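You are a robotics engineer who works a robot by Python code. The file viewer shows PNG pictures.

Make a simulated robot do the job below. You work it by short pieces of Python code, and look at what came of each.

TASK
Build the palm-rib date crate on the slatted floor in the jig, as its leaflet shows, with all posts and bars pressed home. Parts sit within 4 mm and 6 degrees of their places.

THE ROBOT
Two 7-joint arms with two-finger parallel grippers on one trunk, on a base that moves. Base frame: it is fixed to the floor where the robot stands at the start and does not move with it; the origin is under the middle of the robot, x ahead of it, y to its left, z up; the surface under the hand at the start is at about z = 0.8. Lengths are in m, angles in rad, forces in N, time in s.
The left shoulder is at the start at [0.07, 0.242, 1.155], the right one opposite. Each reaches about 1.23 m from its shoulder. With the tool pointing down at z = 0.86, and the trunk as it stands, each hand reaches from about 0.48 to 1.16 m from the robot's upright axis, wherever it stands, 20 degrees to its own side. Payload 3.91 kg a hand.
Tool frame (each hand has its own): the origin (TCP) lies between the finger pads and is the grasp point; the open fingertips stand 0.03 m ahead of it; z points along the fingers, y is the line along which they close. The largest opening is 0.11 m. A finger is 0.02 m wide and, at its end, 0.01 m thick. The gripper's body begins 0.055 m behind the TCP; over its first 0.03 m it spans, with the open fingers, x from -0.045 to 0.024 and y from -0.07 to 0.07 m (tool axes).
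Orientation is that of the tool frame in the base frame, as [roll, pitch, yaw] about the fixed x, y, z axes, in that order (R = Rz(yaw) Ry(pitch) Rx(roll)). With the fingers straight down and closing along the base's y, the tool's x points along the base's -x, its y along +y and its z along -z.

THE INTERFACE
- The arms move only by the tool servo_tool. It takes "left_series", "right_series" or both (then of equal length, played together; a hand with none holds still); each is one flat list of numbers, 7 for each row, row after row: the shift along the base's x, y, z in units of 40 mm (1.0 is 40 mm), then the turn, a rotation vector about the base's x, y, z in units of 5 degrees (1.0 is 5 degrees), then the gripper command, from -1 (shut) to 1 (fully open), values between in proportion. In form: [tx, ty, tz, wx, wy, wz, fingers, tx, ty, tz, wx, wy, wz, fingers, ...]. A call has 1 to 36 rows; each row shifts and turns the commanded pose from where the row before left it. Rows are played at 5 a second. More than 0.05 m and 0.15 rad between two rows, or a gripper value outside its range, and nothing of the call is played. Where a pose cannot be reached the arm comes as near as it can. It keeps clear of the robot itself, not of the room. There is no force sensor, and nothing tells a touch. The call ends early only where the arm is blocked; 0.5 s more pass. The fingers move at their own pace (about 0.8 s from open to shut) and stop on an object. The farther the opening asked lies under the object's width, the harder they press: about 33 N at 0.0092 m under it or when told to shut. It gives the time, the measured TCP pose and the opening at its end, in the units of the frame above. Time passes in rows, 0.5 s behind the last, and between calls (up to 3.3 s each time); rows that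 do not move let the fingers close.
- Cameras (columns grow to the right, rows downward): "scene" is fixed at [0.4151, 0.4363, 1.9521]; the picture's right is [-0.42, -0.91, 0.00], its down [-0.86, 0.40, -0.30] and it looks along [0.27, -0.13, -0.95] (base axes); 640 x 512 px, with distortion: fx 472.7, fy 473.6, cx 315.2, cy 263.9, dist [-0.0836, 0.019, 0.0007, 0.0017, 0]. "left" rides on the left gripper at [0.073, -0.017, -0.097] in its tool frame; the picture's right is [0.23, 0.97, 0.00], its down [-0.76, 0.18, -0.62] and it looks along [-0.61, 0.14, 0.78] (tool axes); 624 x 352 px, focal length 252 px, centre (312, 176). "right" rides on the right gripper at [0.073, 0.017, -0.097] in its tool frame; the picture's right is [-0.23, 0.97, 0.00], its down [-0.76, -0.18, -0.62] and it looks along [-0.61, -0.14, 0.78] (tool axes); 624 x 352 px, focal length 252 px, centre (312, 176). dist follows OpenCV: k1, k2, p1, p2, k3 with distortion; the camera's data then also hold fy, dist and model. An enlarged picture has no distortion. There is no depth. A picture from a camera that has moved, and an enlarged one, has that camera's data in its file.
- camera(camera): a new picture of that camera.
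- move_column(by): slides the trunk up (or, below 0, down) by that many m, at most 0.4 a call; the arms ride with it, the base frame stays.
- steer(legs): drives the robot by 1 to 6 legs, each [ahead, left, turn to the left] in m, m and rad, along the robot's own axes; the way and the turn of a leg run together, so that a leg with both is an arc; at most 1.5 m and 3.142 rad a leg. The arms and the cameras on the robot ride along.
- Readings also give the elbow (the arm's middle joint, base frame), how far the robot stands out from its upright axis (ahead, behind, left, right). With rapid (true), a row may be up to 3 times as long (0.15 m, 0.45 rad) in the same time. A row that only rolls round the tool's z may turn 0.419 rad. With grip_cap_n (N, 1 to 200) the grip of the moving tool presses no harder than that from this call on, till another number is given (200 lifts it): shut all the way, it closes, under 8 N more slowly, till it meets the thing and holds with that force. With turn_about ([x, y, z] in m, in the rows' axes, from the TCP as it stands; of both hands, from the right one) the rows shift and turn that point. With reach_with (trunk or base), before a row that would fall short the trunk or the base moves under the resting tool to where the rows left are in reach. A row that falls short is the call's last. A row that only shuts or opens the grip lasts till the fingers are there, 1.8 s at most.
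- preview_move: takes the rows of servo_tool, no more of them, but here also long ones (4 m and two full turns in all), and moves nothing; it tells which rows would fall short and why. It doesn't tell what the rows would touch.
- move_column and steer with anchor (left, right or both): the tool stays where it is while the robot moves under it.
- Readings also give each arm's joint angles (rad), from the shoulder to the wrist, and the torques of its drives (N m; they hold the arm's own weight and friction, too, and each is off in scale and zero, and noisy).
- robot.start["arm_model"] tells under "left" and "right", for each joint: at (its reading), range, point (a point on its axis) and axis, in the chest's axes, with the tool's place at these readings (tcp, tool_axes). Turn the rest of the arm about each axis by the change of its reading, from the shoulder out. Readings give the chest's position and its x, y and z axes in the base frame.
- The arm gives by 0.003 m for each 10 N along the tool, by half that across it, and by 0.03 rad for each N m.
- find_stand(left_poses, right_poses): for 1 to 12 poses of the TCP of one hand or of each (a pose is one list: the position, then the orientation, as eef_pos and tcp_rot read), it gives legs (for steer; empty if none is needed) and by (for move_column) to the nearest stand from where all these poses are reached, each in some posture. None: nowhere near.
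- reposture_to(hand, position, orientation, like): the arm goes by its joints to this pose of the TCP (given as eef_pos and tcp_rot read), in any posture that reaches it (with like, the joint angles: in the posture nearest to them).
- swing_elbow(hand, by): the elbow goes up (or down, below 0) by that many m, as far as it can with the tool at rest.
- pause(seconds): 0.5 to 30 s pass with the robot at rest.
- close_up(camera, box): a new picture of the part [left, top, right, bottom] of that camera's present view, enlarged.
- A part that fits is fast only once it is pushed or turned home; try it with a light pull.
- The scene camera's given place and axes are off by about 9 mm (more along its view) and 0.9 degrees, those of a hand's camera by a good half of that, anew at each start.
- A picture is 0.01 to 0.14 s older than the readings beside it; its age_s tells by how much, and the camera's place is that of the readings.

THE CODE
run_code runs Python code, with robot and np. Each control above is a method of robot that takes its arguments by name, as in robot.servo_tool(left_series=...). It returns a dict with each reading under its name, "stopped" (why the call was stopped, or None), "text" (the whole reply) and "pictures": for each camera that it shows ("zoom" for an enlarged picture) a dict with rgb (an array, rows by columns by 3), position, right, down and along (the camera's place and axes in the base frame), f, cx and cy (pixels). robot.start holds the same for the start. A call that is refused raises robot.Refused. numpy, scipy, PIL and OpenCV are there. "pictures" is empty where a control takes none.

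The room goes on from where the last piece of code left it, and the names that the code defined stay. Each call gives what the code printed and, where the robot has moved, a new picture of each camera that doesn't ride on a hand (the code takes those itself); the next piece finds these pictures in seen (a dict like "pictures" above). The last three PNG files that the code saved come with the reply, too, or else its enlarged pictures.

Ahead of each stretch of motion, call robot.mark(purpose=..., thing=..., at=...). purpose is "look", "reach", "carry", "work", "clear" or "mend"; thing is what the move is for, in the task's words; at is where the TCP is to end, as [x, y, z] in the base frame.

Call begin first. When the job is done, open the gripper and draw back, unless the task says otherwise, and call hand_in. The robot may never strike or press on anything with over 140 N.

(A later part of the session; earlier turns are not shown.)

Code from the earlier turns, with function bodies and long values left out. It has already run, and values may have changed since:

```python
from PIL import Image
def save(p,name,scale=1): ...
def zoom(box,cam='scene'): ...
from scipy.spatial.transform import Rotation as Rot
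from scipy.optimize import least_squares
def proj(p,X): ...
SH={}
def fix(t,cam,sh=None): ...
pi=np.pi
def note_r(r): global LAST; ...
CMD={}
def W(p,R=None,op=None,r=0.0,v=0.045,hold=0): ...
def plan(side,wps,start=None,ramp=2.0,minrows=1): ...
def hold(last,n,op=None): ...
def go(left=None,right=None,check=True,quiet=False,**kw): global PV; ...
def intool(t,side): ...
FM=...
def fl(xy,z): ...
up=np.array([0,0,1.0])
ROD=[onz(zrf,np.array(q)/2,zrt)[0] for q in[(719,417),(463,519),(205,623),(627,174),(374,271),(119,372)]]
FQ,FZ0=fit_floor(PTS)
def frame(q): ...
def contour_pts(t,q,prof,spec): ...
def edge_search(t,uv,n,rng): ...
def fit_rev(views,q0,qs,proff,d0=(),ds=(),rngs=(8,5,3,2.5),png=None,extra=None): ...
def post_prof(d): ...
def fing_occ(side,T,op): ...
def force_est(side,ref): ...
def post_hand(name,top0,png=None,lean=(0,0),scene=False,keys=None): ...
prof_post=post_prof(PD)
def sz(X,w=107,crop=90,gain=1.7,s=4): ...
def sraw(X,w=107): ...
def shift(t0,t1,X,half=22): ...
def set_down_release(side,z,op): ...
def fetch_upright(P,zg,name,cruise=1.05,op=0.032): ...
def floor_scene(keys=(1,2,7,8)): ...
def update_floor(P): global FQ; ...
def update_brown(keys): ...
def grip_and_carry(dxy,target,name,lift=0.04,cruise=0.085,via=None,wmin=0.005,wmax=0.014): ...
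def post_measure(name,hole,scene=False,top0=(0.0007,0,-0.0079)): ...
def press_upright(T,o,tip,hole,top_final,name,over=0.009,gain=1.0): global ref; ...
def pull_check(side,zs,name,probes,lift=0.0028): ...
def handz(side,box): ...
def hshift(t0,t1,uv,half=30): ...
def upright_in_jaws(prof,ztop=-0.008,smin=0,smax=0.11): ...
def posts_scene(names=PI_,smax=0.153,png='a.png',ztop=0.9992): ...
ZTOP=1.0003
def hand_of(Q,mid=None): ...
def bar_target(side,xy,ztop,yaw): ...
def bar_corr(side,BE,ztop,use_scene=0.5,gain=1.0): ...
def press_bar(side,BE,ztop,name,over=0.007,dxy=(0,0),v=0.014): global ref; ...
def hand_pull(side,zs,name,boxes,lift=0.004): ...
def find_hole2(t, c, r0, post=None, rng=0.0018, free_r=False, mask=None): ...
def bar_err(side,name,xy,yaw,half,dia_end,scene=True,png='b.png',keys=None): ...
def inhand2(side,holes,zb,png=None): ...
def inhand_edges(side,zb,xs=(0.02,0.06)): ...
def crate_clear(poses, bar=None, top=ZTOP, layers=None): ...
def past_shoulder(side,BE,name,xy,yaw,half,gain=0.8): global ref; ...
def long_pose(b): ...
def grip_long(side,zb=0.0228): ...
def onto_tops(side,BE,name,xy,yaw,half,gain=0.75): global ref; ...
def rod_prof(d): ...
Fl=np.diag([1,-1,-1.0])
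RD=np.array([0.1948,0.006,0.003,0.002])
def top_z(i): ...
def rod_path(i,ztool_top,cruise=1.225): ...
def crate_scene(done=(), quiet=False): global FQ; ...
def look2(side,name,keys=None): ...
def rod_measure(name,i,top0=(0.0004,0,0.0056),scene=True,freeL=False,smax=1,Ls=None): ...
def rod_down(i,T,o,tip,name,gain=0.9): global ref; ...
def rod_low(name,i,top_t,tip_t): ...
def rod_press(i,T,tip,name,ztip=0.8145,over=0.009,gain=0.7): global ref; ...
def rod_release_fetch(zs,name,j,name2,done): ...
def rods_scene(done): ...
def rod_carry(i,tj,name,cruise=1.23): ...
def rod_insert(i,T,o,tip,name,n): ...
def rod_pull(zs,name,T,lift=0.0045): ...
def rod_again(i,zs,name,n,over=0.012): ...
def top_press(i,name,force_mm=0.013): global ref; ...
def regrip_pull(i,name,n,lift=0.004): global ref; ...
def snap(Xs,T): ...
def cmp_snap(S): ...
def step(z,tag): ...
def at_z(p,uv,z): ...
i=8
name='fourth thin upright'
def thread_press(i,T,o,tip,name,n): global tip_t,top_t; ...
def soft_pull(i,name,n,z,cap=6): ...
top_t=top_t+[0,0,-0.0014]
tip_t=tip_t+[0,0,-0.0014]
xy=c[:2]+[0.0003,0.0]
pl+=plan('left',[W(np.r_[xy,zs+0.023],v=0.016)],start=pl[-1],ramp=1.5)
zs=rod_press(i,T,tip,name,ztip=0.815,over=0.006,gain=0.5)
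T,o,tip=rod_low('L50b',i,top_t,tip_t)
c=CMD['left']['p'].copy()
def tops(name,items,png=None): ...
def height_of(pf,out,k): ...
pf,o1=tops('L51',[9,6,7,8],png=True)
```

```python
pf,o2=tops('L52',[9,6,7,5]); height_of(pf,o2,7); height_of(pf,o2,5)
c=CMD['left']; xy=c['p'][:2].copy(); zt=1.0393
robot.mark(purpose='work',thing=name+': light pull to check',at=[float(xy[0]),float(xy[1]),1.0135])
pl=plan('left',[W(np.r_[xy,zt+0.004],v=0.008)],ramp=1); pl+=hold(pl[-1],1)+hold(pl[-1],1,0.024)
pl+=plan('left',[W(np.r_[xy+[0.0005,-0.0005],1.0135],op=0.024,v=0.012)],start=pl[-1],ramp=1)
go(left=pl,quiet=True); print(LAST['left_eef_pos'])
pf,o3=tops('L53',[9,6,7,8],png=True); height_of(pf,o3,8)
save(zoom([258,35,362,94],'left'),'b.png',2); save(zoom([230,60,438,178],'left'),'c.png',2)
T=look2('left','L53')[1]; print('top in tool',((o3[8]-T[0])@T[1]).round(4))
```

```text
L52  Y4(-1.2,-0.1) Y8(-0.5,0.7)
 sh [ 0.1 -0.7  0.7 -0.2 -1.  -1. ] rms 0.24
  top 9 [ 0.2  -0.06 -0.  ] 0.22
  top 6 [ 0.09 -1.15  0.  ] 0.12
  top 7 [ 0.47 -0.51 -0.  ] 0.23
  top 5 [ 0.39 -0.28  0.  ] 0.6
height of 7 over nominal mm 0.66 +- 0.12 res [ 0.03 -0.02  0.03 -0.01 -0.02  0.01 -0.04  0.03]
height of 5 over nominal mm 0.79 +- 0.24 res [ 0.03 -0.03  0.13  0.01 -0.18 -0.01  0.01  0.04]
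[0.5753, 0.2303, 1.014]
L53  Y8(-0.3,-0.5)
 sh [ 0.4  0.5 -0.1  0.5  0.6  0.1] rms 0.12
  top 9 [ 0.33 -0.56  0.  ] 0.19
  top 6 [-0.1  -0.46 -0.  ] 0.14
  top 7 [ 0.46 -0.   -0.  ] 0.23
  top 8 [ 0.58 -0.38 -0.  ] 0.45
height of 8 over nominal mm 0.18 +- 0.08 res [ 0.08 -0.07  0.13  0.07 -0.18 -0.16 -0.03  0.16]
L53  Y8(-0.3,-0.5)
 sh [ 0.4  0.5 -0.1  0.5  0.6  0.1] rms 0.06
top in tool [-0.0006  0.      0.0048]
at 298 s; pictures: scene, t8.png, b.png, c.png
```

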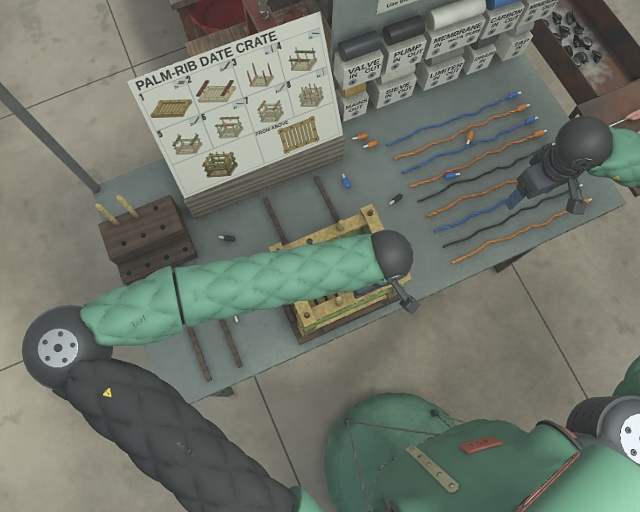

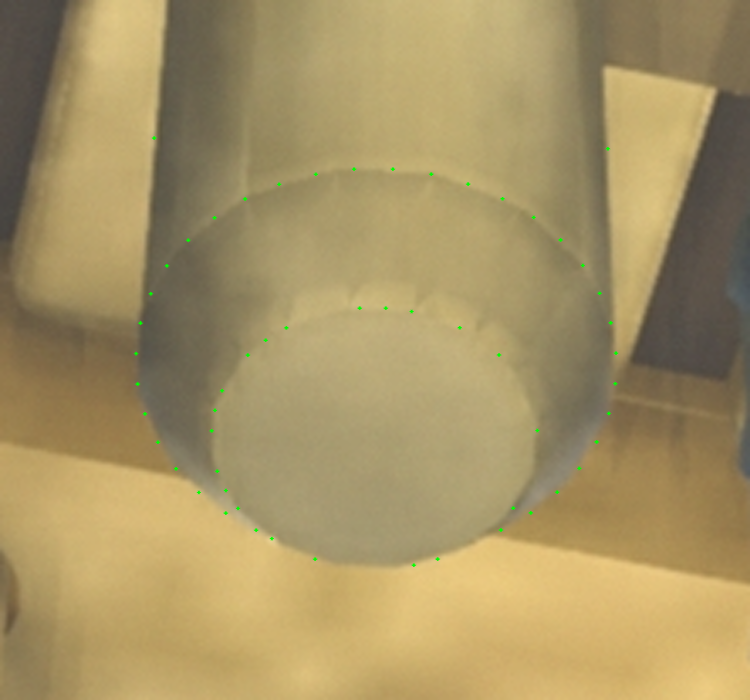

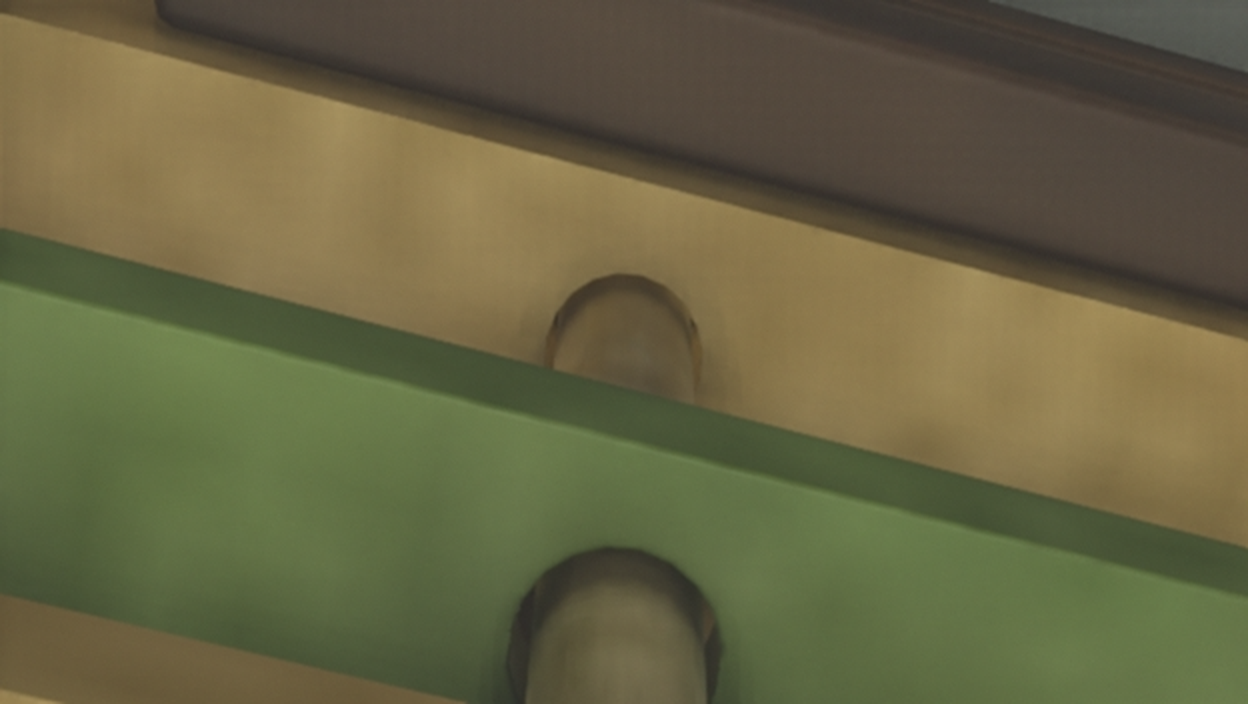

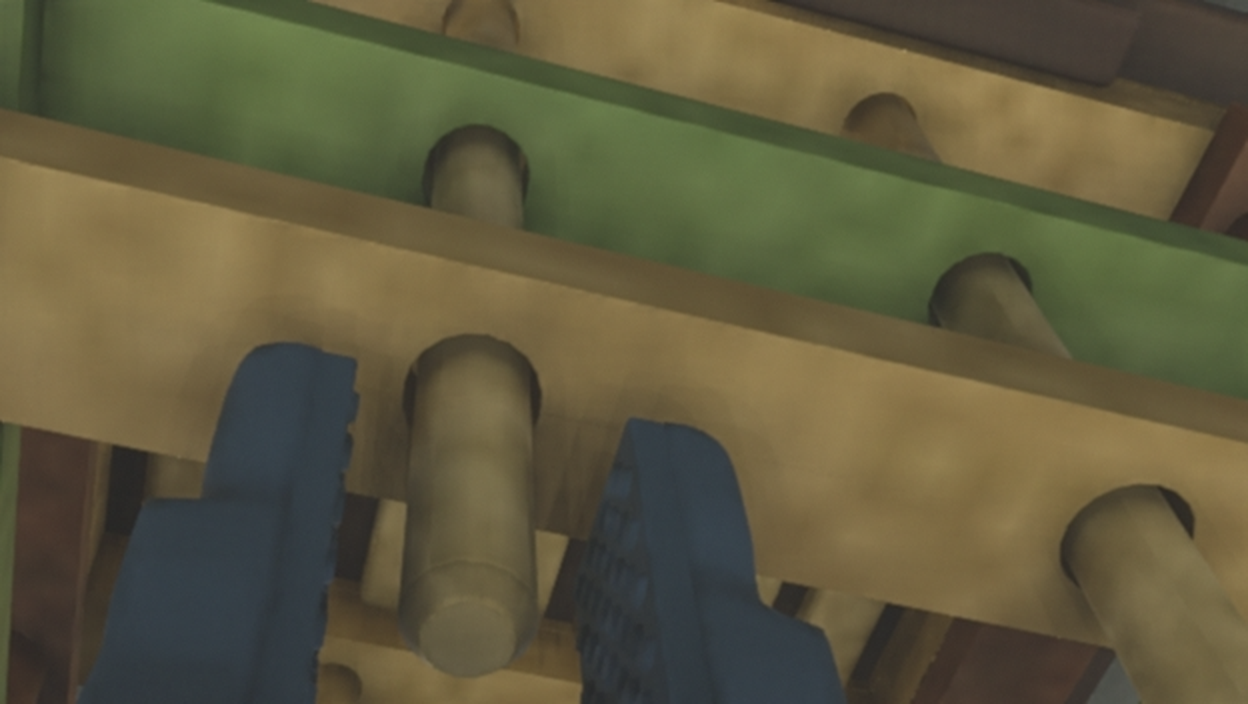

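```python
c=CMD['left']['p'].copy(); z0=LAST['left_eef_pos'][2]
go(left=hold(CMD['left'],1,0.0),quiet=True,grip_cap_n=3); print('opening',LAST['left_opening'],LAST['time'])
save(zoom([230,60,438,178],'left'),'a.png',2)
assert LAST['left_opening']<0.0135
ref=LAST['left_joint torques']
pl=plan('left',[W(c+up*0.0055,v=0.002)],ramp=1); go(left=pl,quiet=True)
print('rose',round((LAST['left_eef_pos'][2]-z0)*1000,1),'opening',LAST['left_opening'],'F',force_est('left',ref))
pf,o4=tops('L54',[9,6,7,8],png=True); height_of(pf,o4,8)
save(zoom([258,35,362,94],'left'),'b.png',2); save(zoom([230,60,438,178],'left'),'c.png',2)
```

```text
opening 0.011 299.0
rose 3.1 opening 0.011 F [ 3.1 -0.  -0.8]
L54 
 sh [ 0.2  0.9 -1.  -0.1  0.2 -1. ] rms None
  top 9 [ 0.14 -0.09 -0.  ] 0.11
  top 6 [ 0.16 -1.68  0.  ] 0.29
  top 7 [ 0.58 -0.71 -0.  ] 0.27
  top 8 [-0.84  0.16 -0.  ] 0.07
height of 8 over nominal mm -1.56 +- 0.09 res [ 0.05  0.09  0.15 -0.07 -0.25  0.23  0.06 -0.25]
at 300 s; pictures: scene, t8.png, b.png, c.png
```

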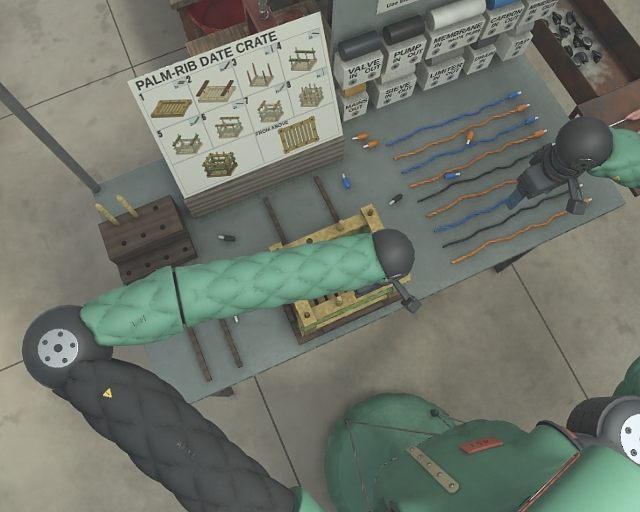

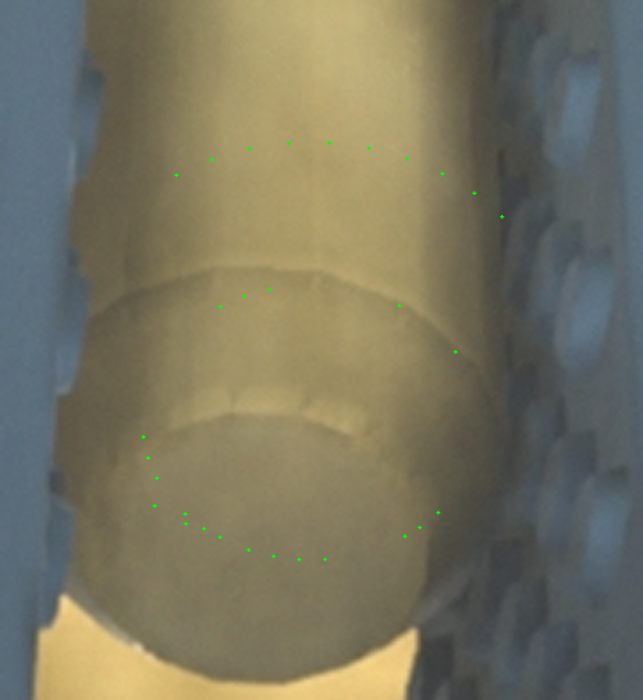

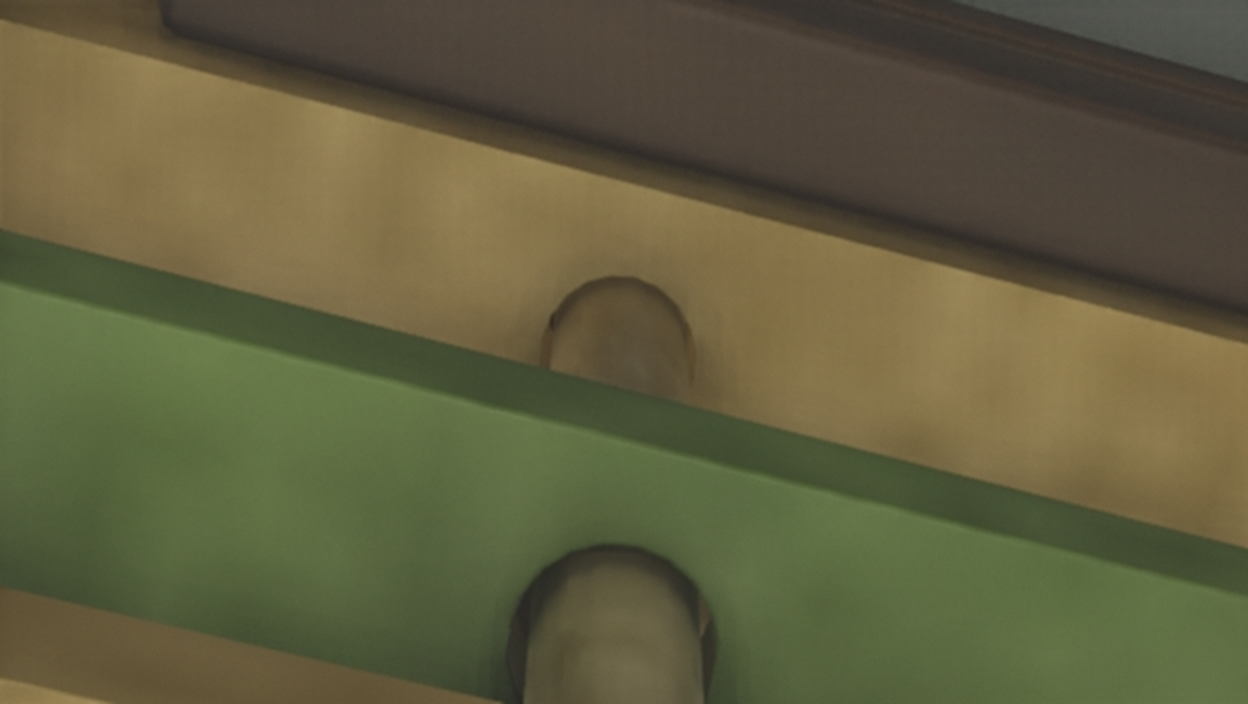

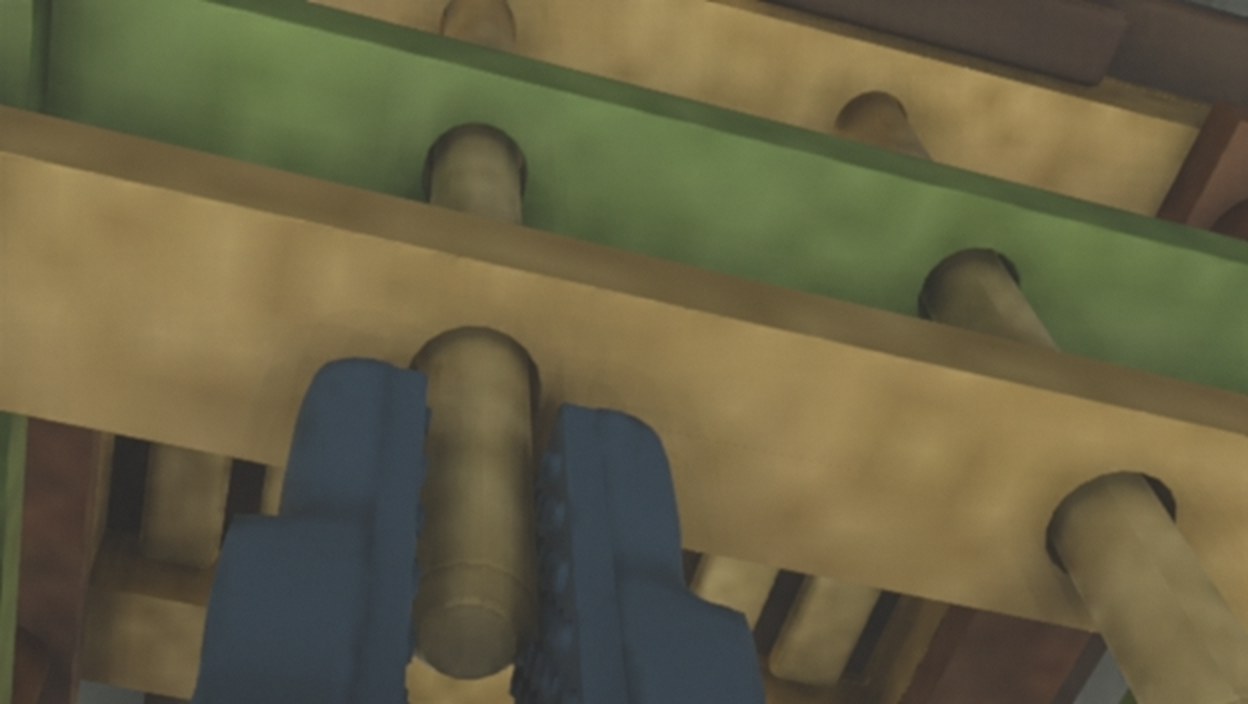

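```python
c=CMD['left']['p'].copy()
robot.mark(purpose='clear',thing=name,at=[float(x) for x in c])
go(left=hold(CMD['left'],1,0.024),quiet=True); print('opening',LAST['left_opening'])
pf,o5=tops('L55',[9,6,7,8],png=True); height_of(pf,o5,8)
save(zoom([258,35,362,94],'left'),'b.png',2); save(zoom([230,60,438,178],'left'),'c.png',2)
```

```text
opening 0.024
L55  Y8(0.6,-0.9)
 sh [-0.   1.  -1.1 -0.1  0.2 -0. ] rms 0.05
  top 9 [-0.07 -0.04 -0.  ] 0.26
  top 6 [-0.32 -1.63  0.  ] 0.14
  top 7 [ 0.15 -0.62 -0.  ] 0.44
  top 8 [ 1.46  0.21 -0.  ] 0.2
height of 8 over nominal mm 1.97 +- 0.09 res [ 0.07 -0.02  0.14  0.02 -0.21 -0.04 -0.01  0.03]
at 301 s; pictures: scene, t8.png, b.png, c.png
```

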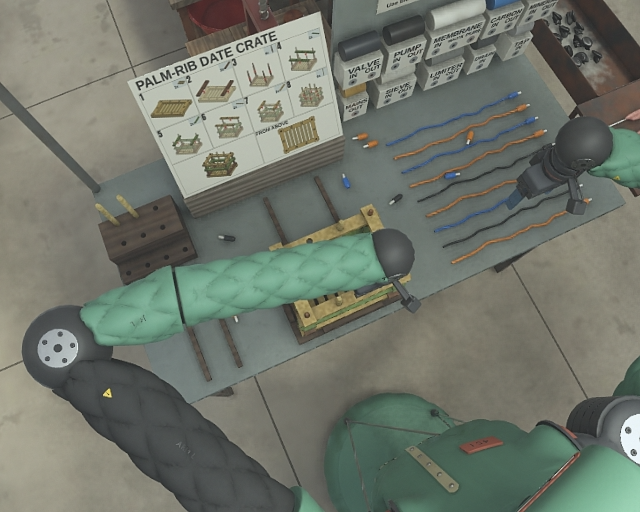

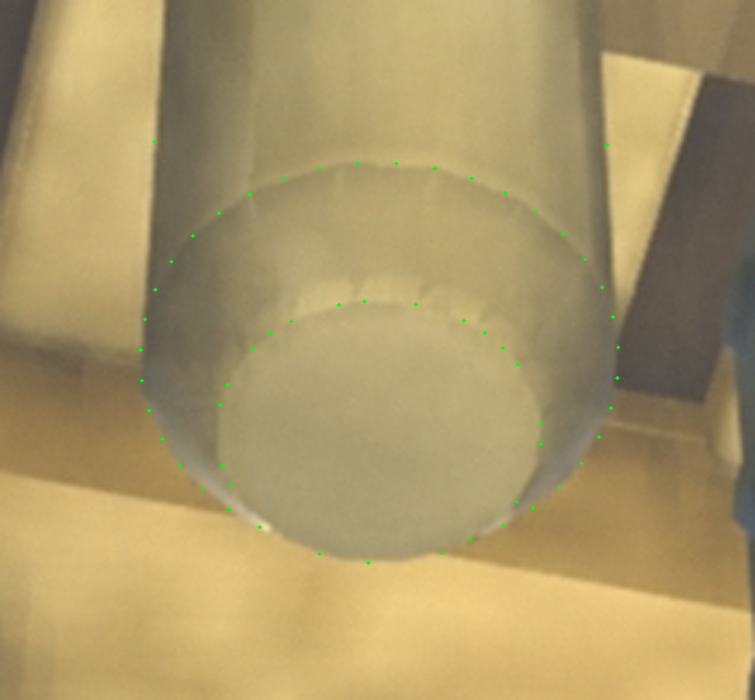

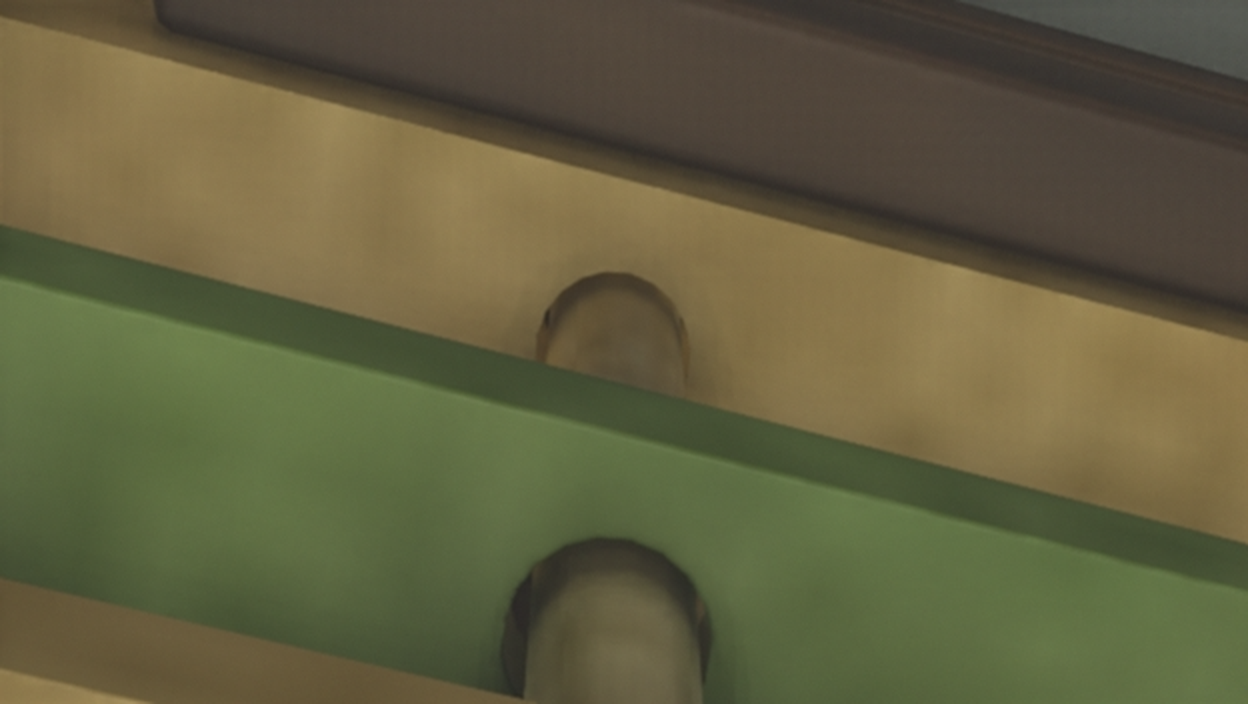

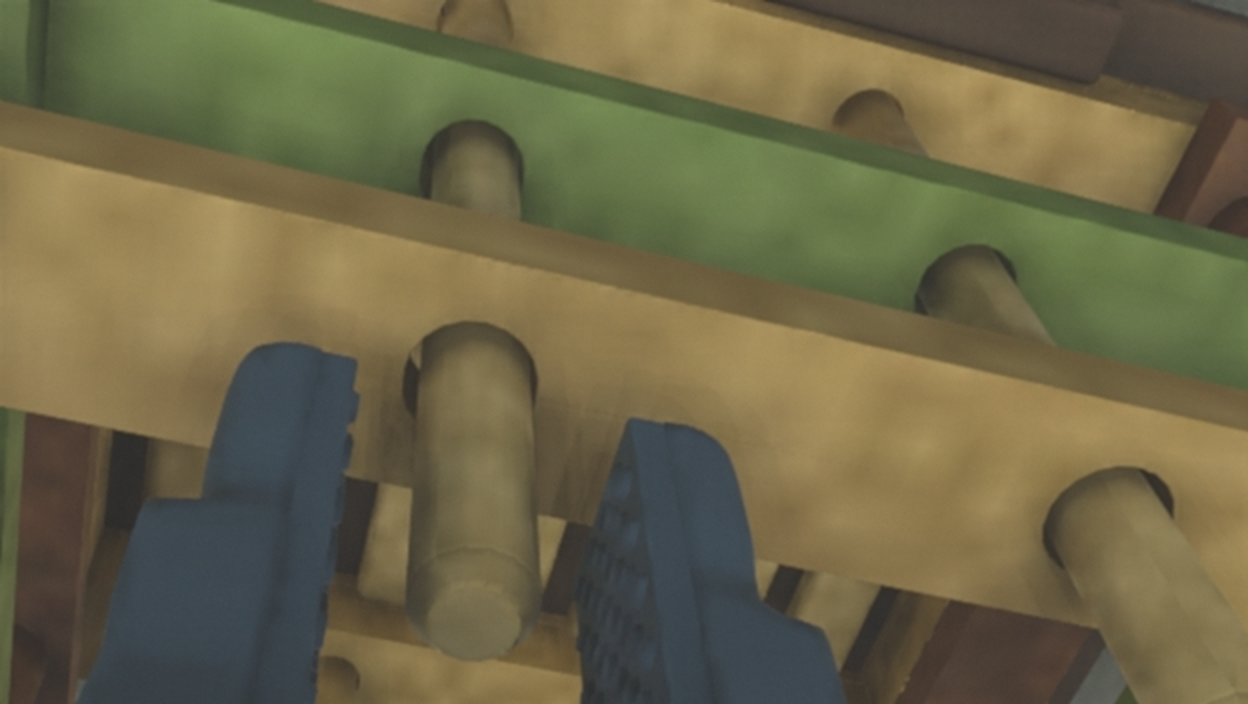

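```python
p,T=look2('left','L55'); pf=fix(p,'left',SH['L55']); oc=fing_occ('left',T,LAST['left_opening'])
for k in(8,7):
    X=fl(FM[k],1.0104); Vs=[]
    for z in(1.005,0.985,0.92,0.84):
        u,v=proj(pf,fl(FM[k],z))[0]; x0=int(np.clip(u-52,0,520)); y0=int(np.clip(v-29,0,293)); Vs.append(fix(zoom([x0,y0,x0+104,y0+59],'left'),'left',SH['L55']))
    for rep in range(2):
        x,sd,e=fit_rev([(Vs[0],0,0.014,oc),(Vs[1],0.012,0.038,oc)],np.r_[o5[k][:2]*0.5+X[:2]*0.5,1.0104+rep*0.002,0,0],[0.003,0.003,0.004,0.004,0.004],lambda d:rod_prof(RD),rngs=(24,12,6,3,2),png='t%d.png'%k)
        print(k,((x[:3]-X)*1000).round(2),(x[3:5]*1000).round(1),(sd*1000).round(2),round(e,2))
```

```text
L55  Y8(0.5,-0.9)
 sh [ 0.   1.  -1.  -0.1  0.2 -0. ] rms 0.25
8 [ 1.78  0.28 -1.  ] [-0.9  0.2] [0.26 0.06 0.37 3.65 1.86] 0.29
8 [ 1.73  0.28 -0.93] [-0.8 -0.1] [0.26 0.06 0.37 3.66 1.85] 0.24
7 [ 0.72 -0.   -1.35] [-0.9 -0.3] [0.29 0.36 0.43 2.96 3.17] 0.26
7 [ 0.65 -0.08 -1.24] [-1.1 -0.4] [0.29 0.35 0.42 2.83 3.16] 0.25
at 301 s; pictures: t8.png, t7.png
```

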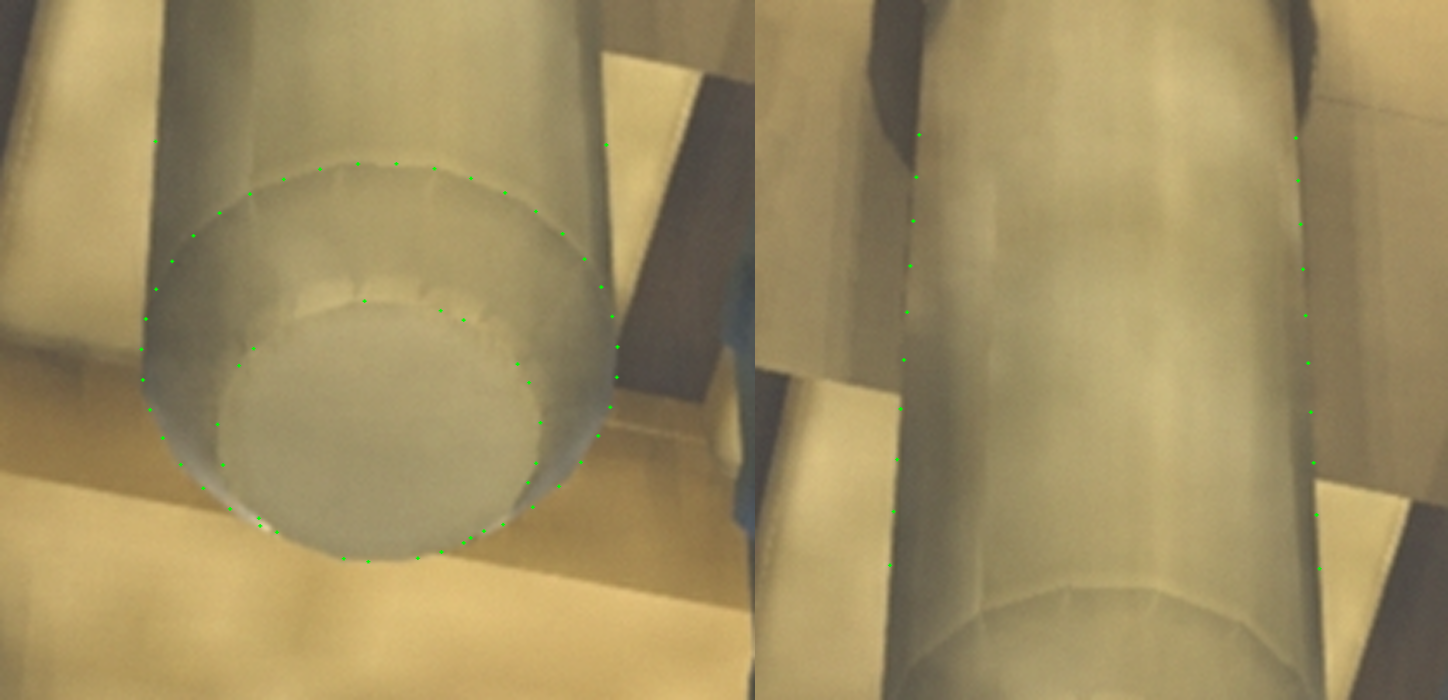

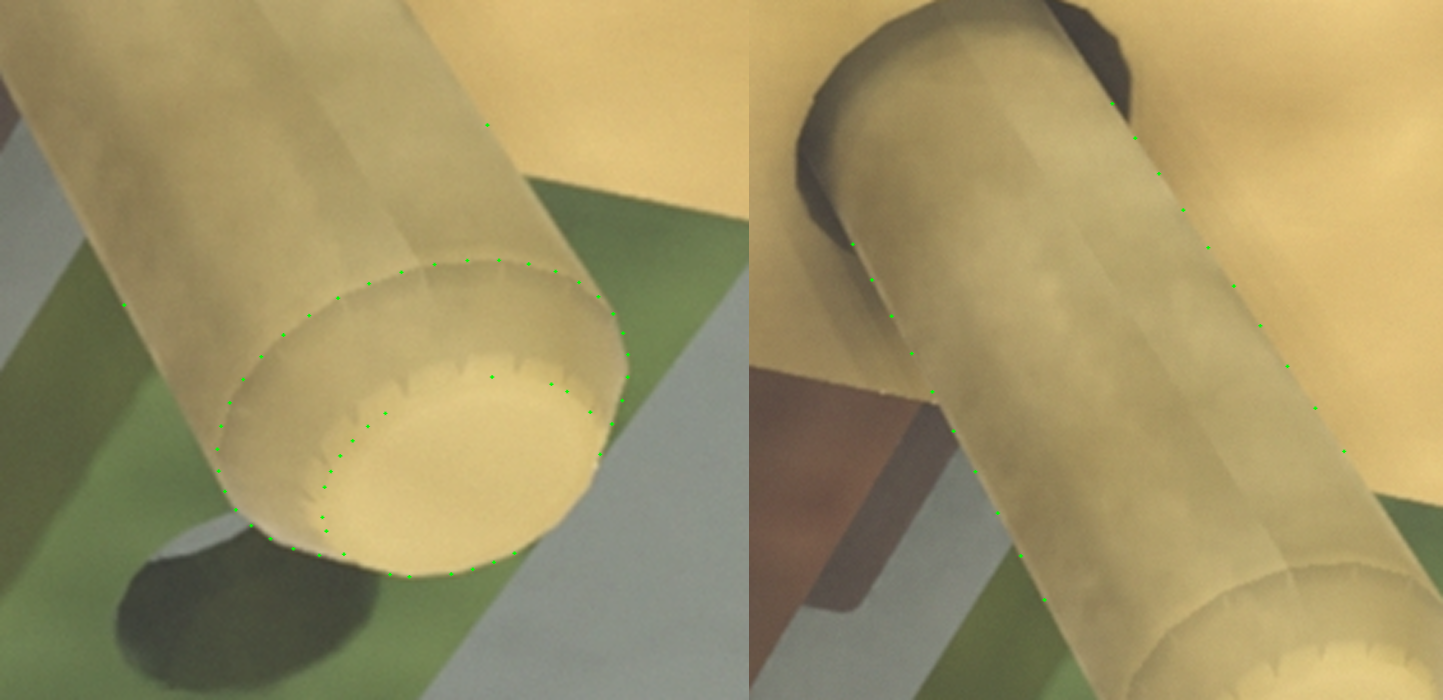

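View /tmp/a.png

```text
The path /tmp/a.png does not exist. Please provide a valid path.
```

```python
import os; print(os.getcwd()); im=Image.open('a.png'); im.save('b.png')
```

```text
/workdir/runs/start0
at 301 s; pictures: b.png
```

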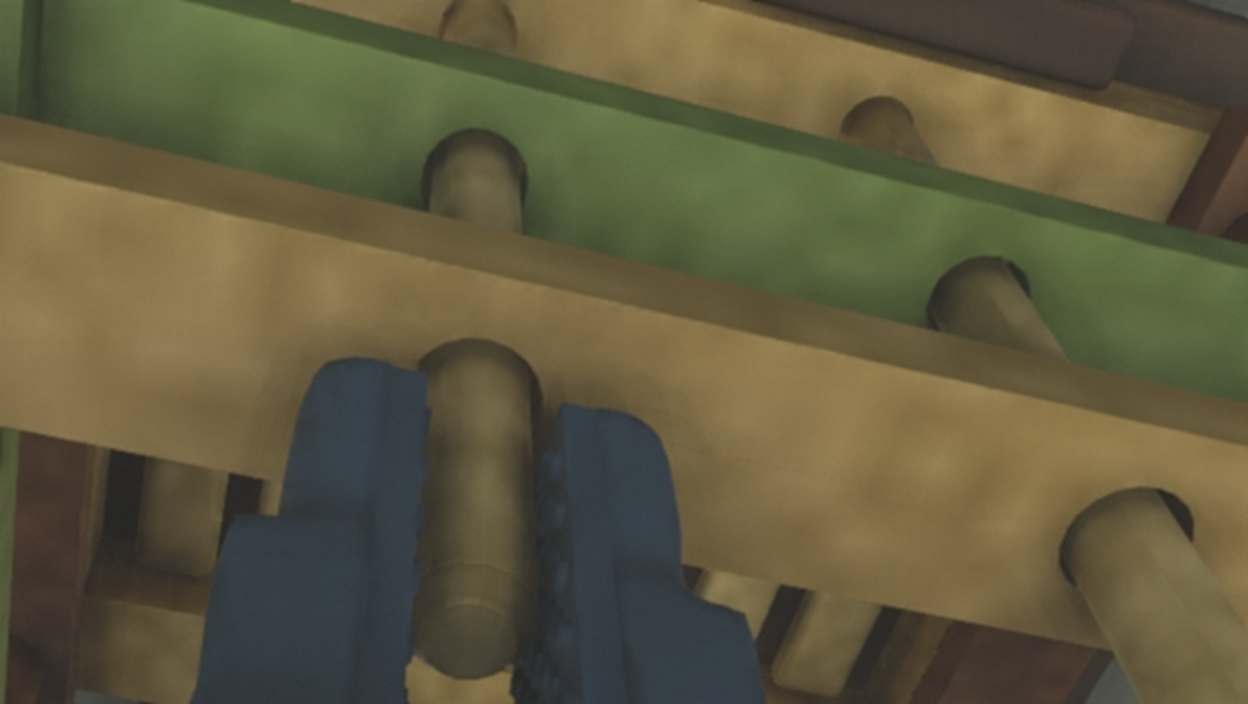

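```python
c=CMD['left']['p'].copy()
robot.mark(purpose='mend',thing=name+': lift clear and press it home again',at=[float(x) for x in c])
go(left=hold(CMD['left'],1,0.0),quiet=True,grip_cap_n=200); print('opening',LAST['left_opening']); assert 0.008<LAST['left_opening']<0.014
p,T=look2('left','L56'); top=fl(FM[8],1.0098)+[0.0013,0,0]; top_t=(top-T[0])@T[1]; top_t[1]=0; tip_t=(fl(FM[8],0.8158)+[0.0002,0,0]-T[0])@T[1]; tip_t[1]=0
print('top_t',top_t.round(4),'tip_t',tip_t.round(4))
zs=T[0][2]; R1=Rot.from_rotvec([0,-0.005,0]).as_matrix()@CMD['left']['R']; xy=c[:2]+[-0.001,-0.0003]
pl=plan('left',[W(np.r_[xy,zs+0.06],R1,v=0.02)],ramp=1.5)
pl+=plan('left',[W(np.r_[xy,zs+0.023],v=0.016)],start=pl[-1],ramp=1.5)
go(left=pl)
T,o,tip=rod_low('L56a',i,top_t,tip_t)
assert abs(tip[2]-(FZ0+0.005))<0.004 and np.linalg.norm((fl(FM[i],0)-tip)[:2])<0.003,'not free'
zs=rod_press(i,T,tip,name,ztip=0.8155,over=0.009,gain=0.5)
T,o,tip=rod_low('L56b',i,top_t,tip_t); print('top-axis',((o-fl(FM[i],1.0098))*1000).round(2))
save(zoom([258,35,362,94],'left'),'b.png',2)
```

```text
opening 0.0106
L56 
 sh [-0.2  1.1 -0.5 -0.5  0.5  0. ] rms None
top_t [-0.0029  0.      0.0087] tip_t [-0.0011  0.      0.2027]
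left [0.5738 0.2308 1.0407] err mm [-1.6 -0.5 -0.8] mrad [2.6 2.  4.6] open 0.0106 q [ 1.91  0.51 -1.73  2.28  1.8  -1.39  1.73]
right [ 0.5997 -0.1399  1.0888] err mm [-0.3  0.1 -1.2] mrad [ 2.6  3.  -2.7] open 0.0803 q [ 1.55  1.37 -1.26  2.31 -1.38  1.79 -2.17]
t 303.6 stopped None
L56a  Y4(-0.4,-0.7) Y8(-0.3,-0.5)
 sh [ 0.3  0.5  0.2 -0.3  0.6  0.1] rms 0.14
slip in jaws mm 0.52 top z 1.0323 tip [0.5756 0.2309 0.8383] axis-tip [ 0.45 -0.61 -5.03] true-cmd [-1.7 -1.2  0. ]
left [0.575  0.2291 1.0172] err mm [-0.6 -1.9  7.5] mrad [2.6 2.  4.6] open 0.0106 q [ 1.89  0.5  -1.76  2.28  1.75 -1.37  1.74]
right [ 0.5993 -0.1396  1.0889] err mm [-0.7  0.4 -1.1] mrad [ 2.6  1.  -2.7] open 0.0803 q [ 1.55  1.37 -1.26  2.31 -1.38  1.78 -2.17]
t 305.3 stopped None
F [  0.6  -3.  -18.9] z-seat mm -1.5
L56b 
 sh [-0.   0.3 -0.2 -0.8  0.9 -0.1] rms None
slip in jaws mm 0.5 top z 1.0082 tip [0.577  0.2295 0.8142] axis-tip [-0.9   0.77 19.11] true-cmd [-0.5 -2.2  7.7]
top-axis [ 1.92 -1.16 -1.61]
at 305 s; pictures: scene, a.png, b.png
```

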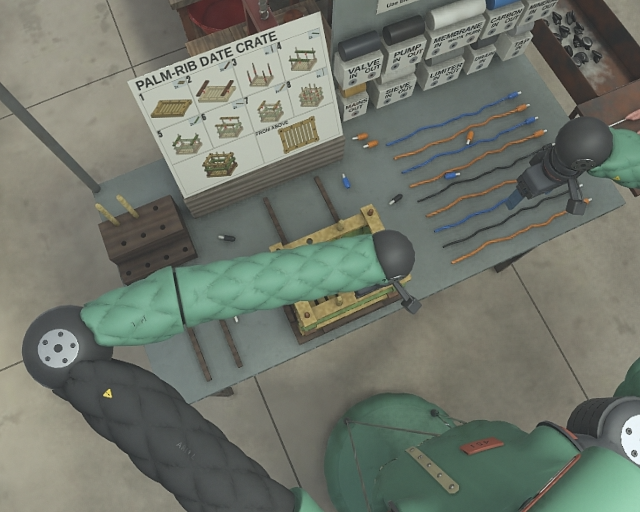

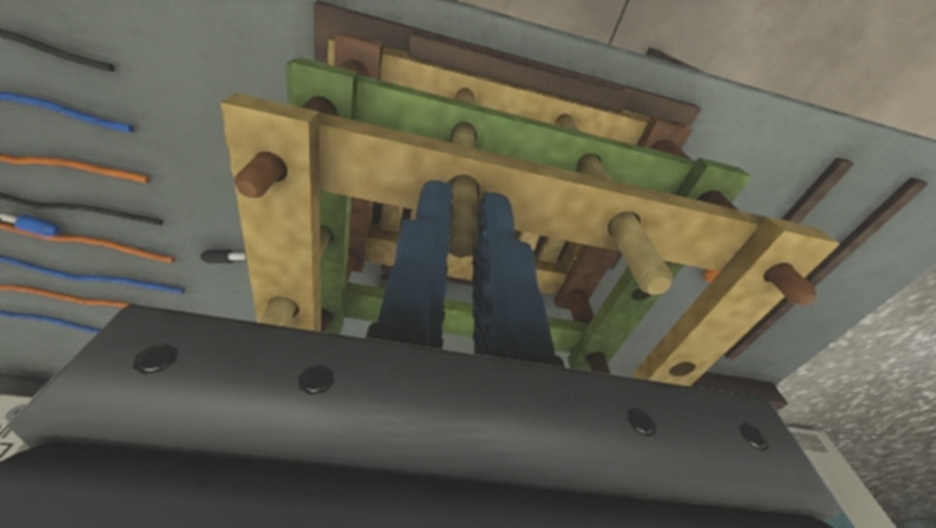

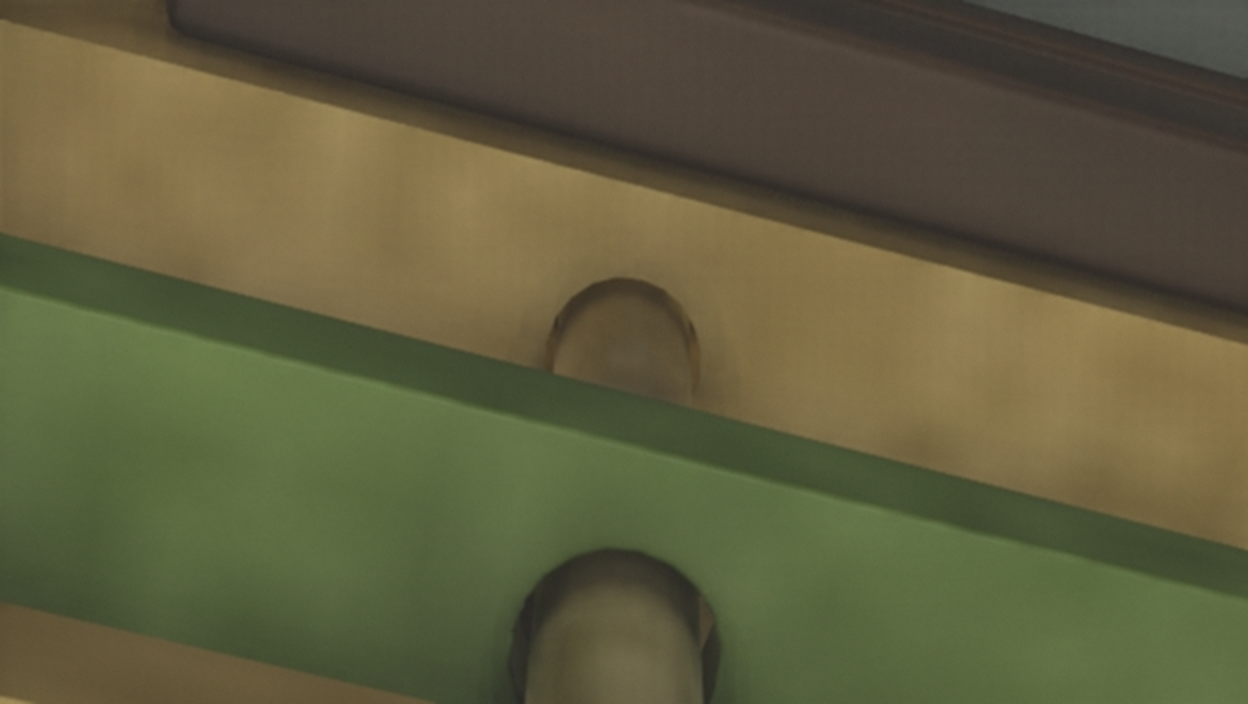

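```python
def light_pull(i,name,n,cap=1,lift=0.0065,items=(9,6,7)):
    global ref
    c=CMD['left']['p'].copy(); z0=LAST['left_eef_pos'][2]
    robot.mark(purpose='work',thing=name+': light pull to check',at=[float(c[0]),float(c[1]),float(z0+lift)])
    go(left=plan('left',[W([c[0],c[1],z0-0.0012],v=0.004)],ramp=1),quiet=True)
    B=zoom([262,125,366,184],'left'); ref=LAST['left_joint torques']
    pl=hold(CMD['left'],2); pl+=plan('left',[W([c[0],c[1],z0+lift],v=0.002)],ramp=1)
    go(left=pl,quiet=True,grip_cap_n=cap); A=zoom([262,125,366,184],'left')
    print('rose',round((LAST['left_eef_pos'][2]-z0)*1000,1),'opening',LAST['left_opening'],'F',force_est('left',ref))
    Image.fromarray(np.clip(np.hstack([np.asarray(B['rgb']),np.asarray(A['rgb'])])*1.6,0,255).astype(np.uint8)).save('a.png')
    save(zoom([258,35,362,94],'left'),'b.png',2); save(zoom([230,60,438,178],'left'),'c.png',2)
light_pull(i,name,57)
```

```text
rose 4.8 opening 0.0119 F [-1.1 -1.3  5.5]
at 308 s; pictures: scene, a.png, b.png, c.png
```

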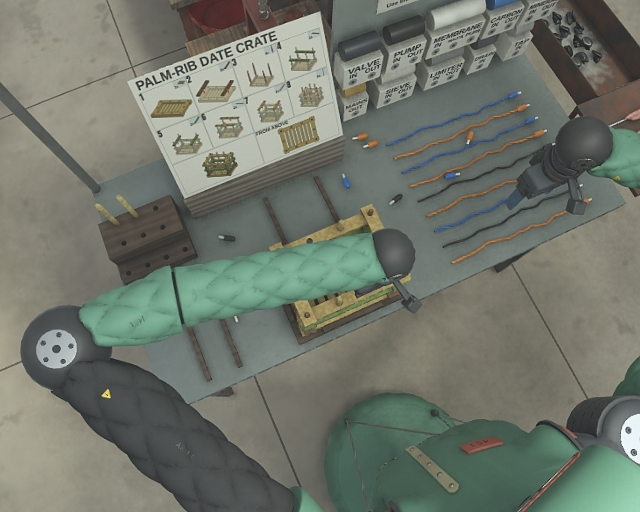

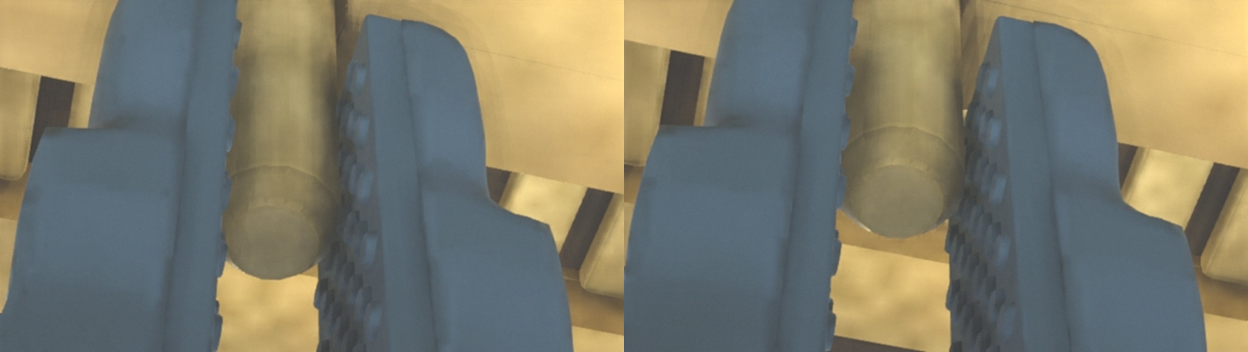

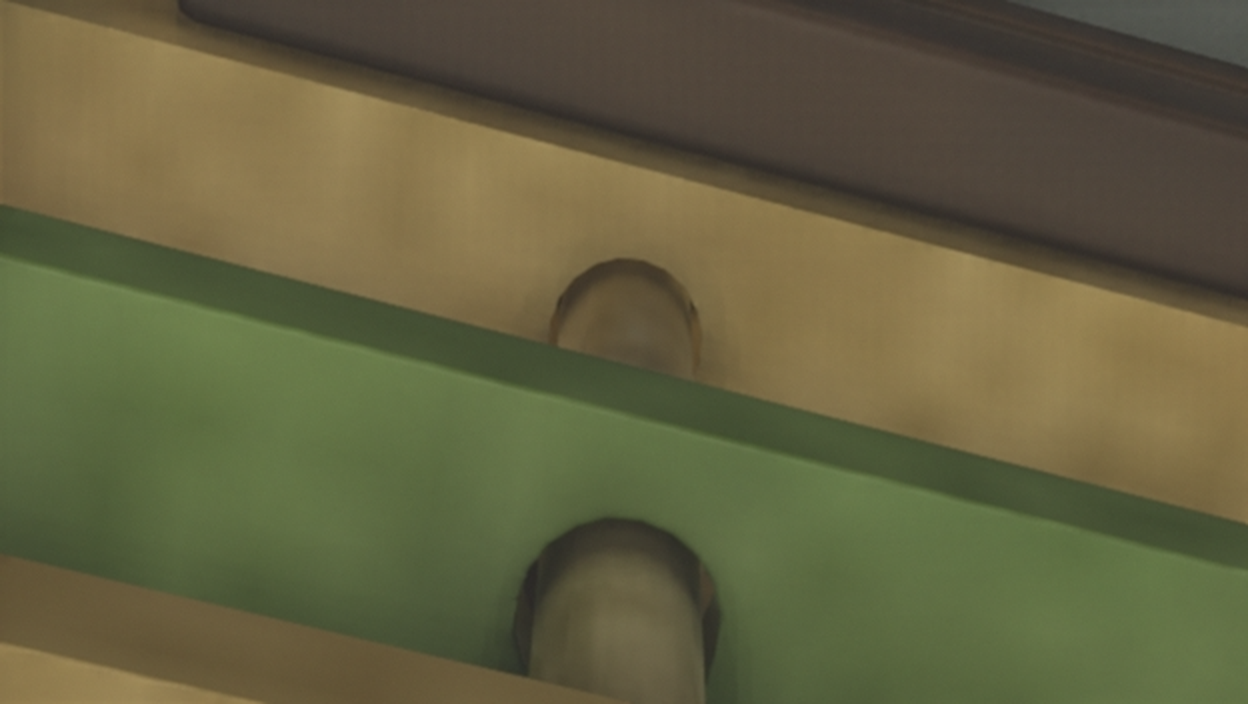

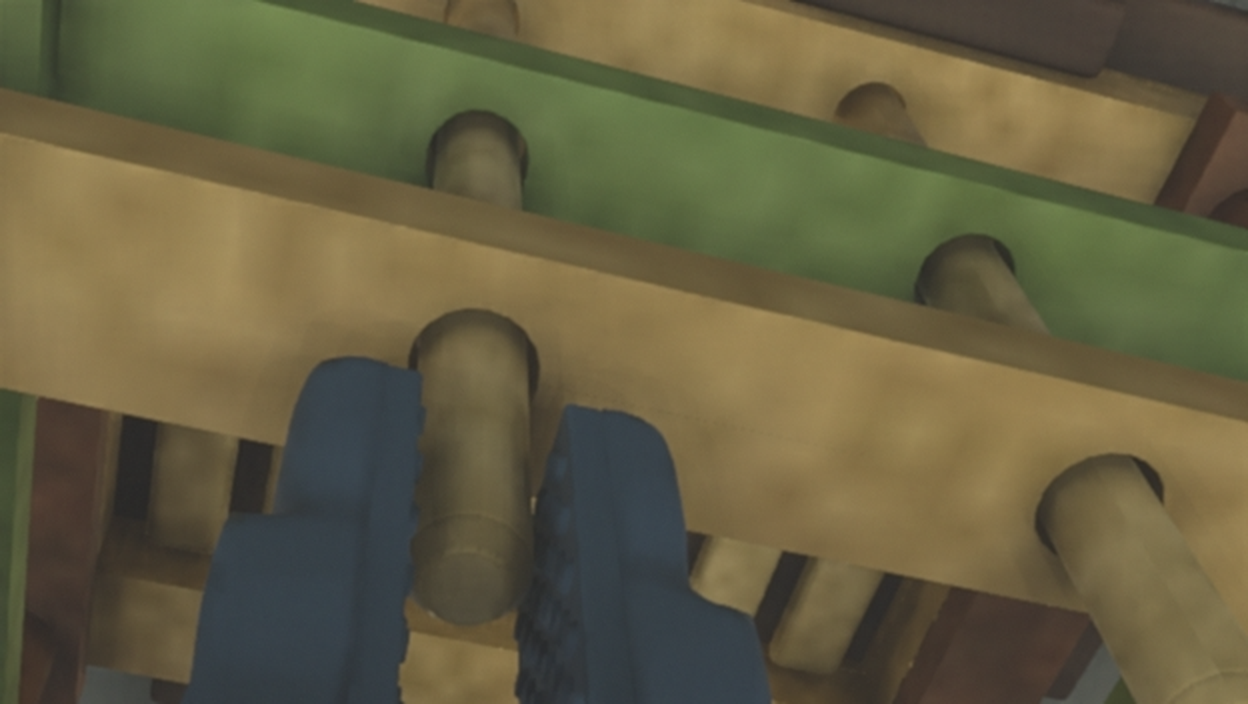

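```python
def release_fetch(name,j,name2,done):
    c=CMD['left']['p']
    robot.mark(purpose='clear',thing=name,at=[float(c[0]),float(c[1]),1.08])
    go(left=hold(CMD['left'],1,0.032),quiet=True); print('opening',LAST['left_opening']); assert LAST['left_opening']>0.026
    gp=np.r_[ROD[j][:2],1.0045]+[0.0005,0.0010,0]; p0=CMD['left']['p']
    pl=plan('left',[W([p0[0],p0[1],1.10],r=0.04,v=0.035),W([gp[0],gp[1],1.075],pi,0.032,r=0.035),W(gp,v=0.025)])
    robot.mark(purpose='reach',thing=name2,at=[float(x) for x in gp])
    go(left=pl+hold(pl[-1],1),grip_cap_n=200)
    crate_scene(done)
    Vw=[intool(zoom(b,'left'),'left') for b in([270,80,374,139],[265,125,369,184])]
    for t in Vw: t.update({k:Fl@t[k] for k in('position','right','down','along')})
    x,sd,e=fit_rev([(t,0,0.108,None) for t in Vw],[0,0,-0.0055,0,0],[0.002,0.003,0.0015,0.005,0.005],lambda d:rod_prof(RD),png='c.png',rngs=(28,14,6,4,2.5))
    print('in jaws top',(Fl@x[:3]*1000).round(1),'lean',(x[3:]*1000).round(1),round(e,2)); return Fl@x[:3]
DONE=[2,5,7,8]
tj=release_fetch(name,4,'fifth thin upright',DONE)
rods_scene(DONE)
```

```text
opening 0.0316
left [0.9895 0.6507 1.0036] err mm [-0.6 -2.  -0.9] mrad [2.6 0.  3.6] open 0.0316 q [ 1.77  0.82 -1.81  1.36  1.72 -1.5   0.52]
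right [ 0.5998 -0.1394  1.089 ] err mm [-0.2  0.6 -1. ] mrad [ 0.6  3.  -2.7] open 0.0803 q [ 1.56  1.37 -1.25  2.31 -1.37  1.79 -2.17]
t 312.7 stopped None
posts seen [0, 3, 6, 9] [[-0.0, -0.6], [0.1, -0.7], [-0.1, -0.7], [-0.0, -0.6]]
floor [ 0.6512  0.2663 -0.0032] res 0.0001 z 1.0003
 Y 1 [0.11 0.14] 0.07 72 True
 Y 4 [0.8  0.02] 0.08 72 True
in jaws top [1.1 1.  5.4] lean [3.5 2.3] 0.16
upright 2 apparent offset [ 0.1  -0.16] as height 1.0099 across -0.07 0.11
upright 5 apparent offset [ 0.22 -0.17] as height 1.0102 across 0.06 0.11
upright 7 apparent offset [ 0.15 -0.04] as height 1.0101 across 0.07 0.04
upright 8 apparent offset [-0.   -0.12] as height 1.0098 across -0.07 0.0
at 313 s; pictures: scene, c.png
```

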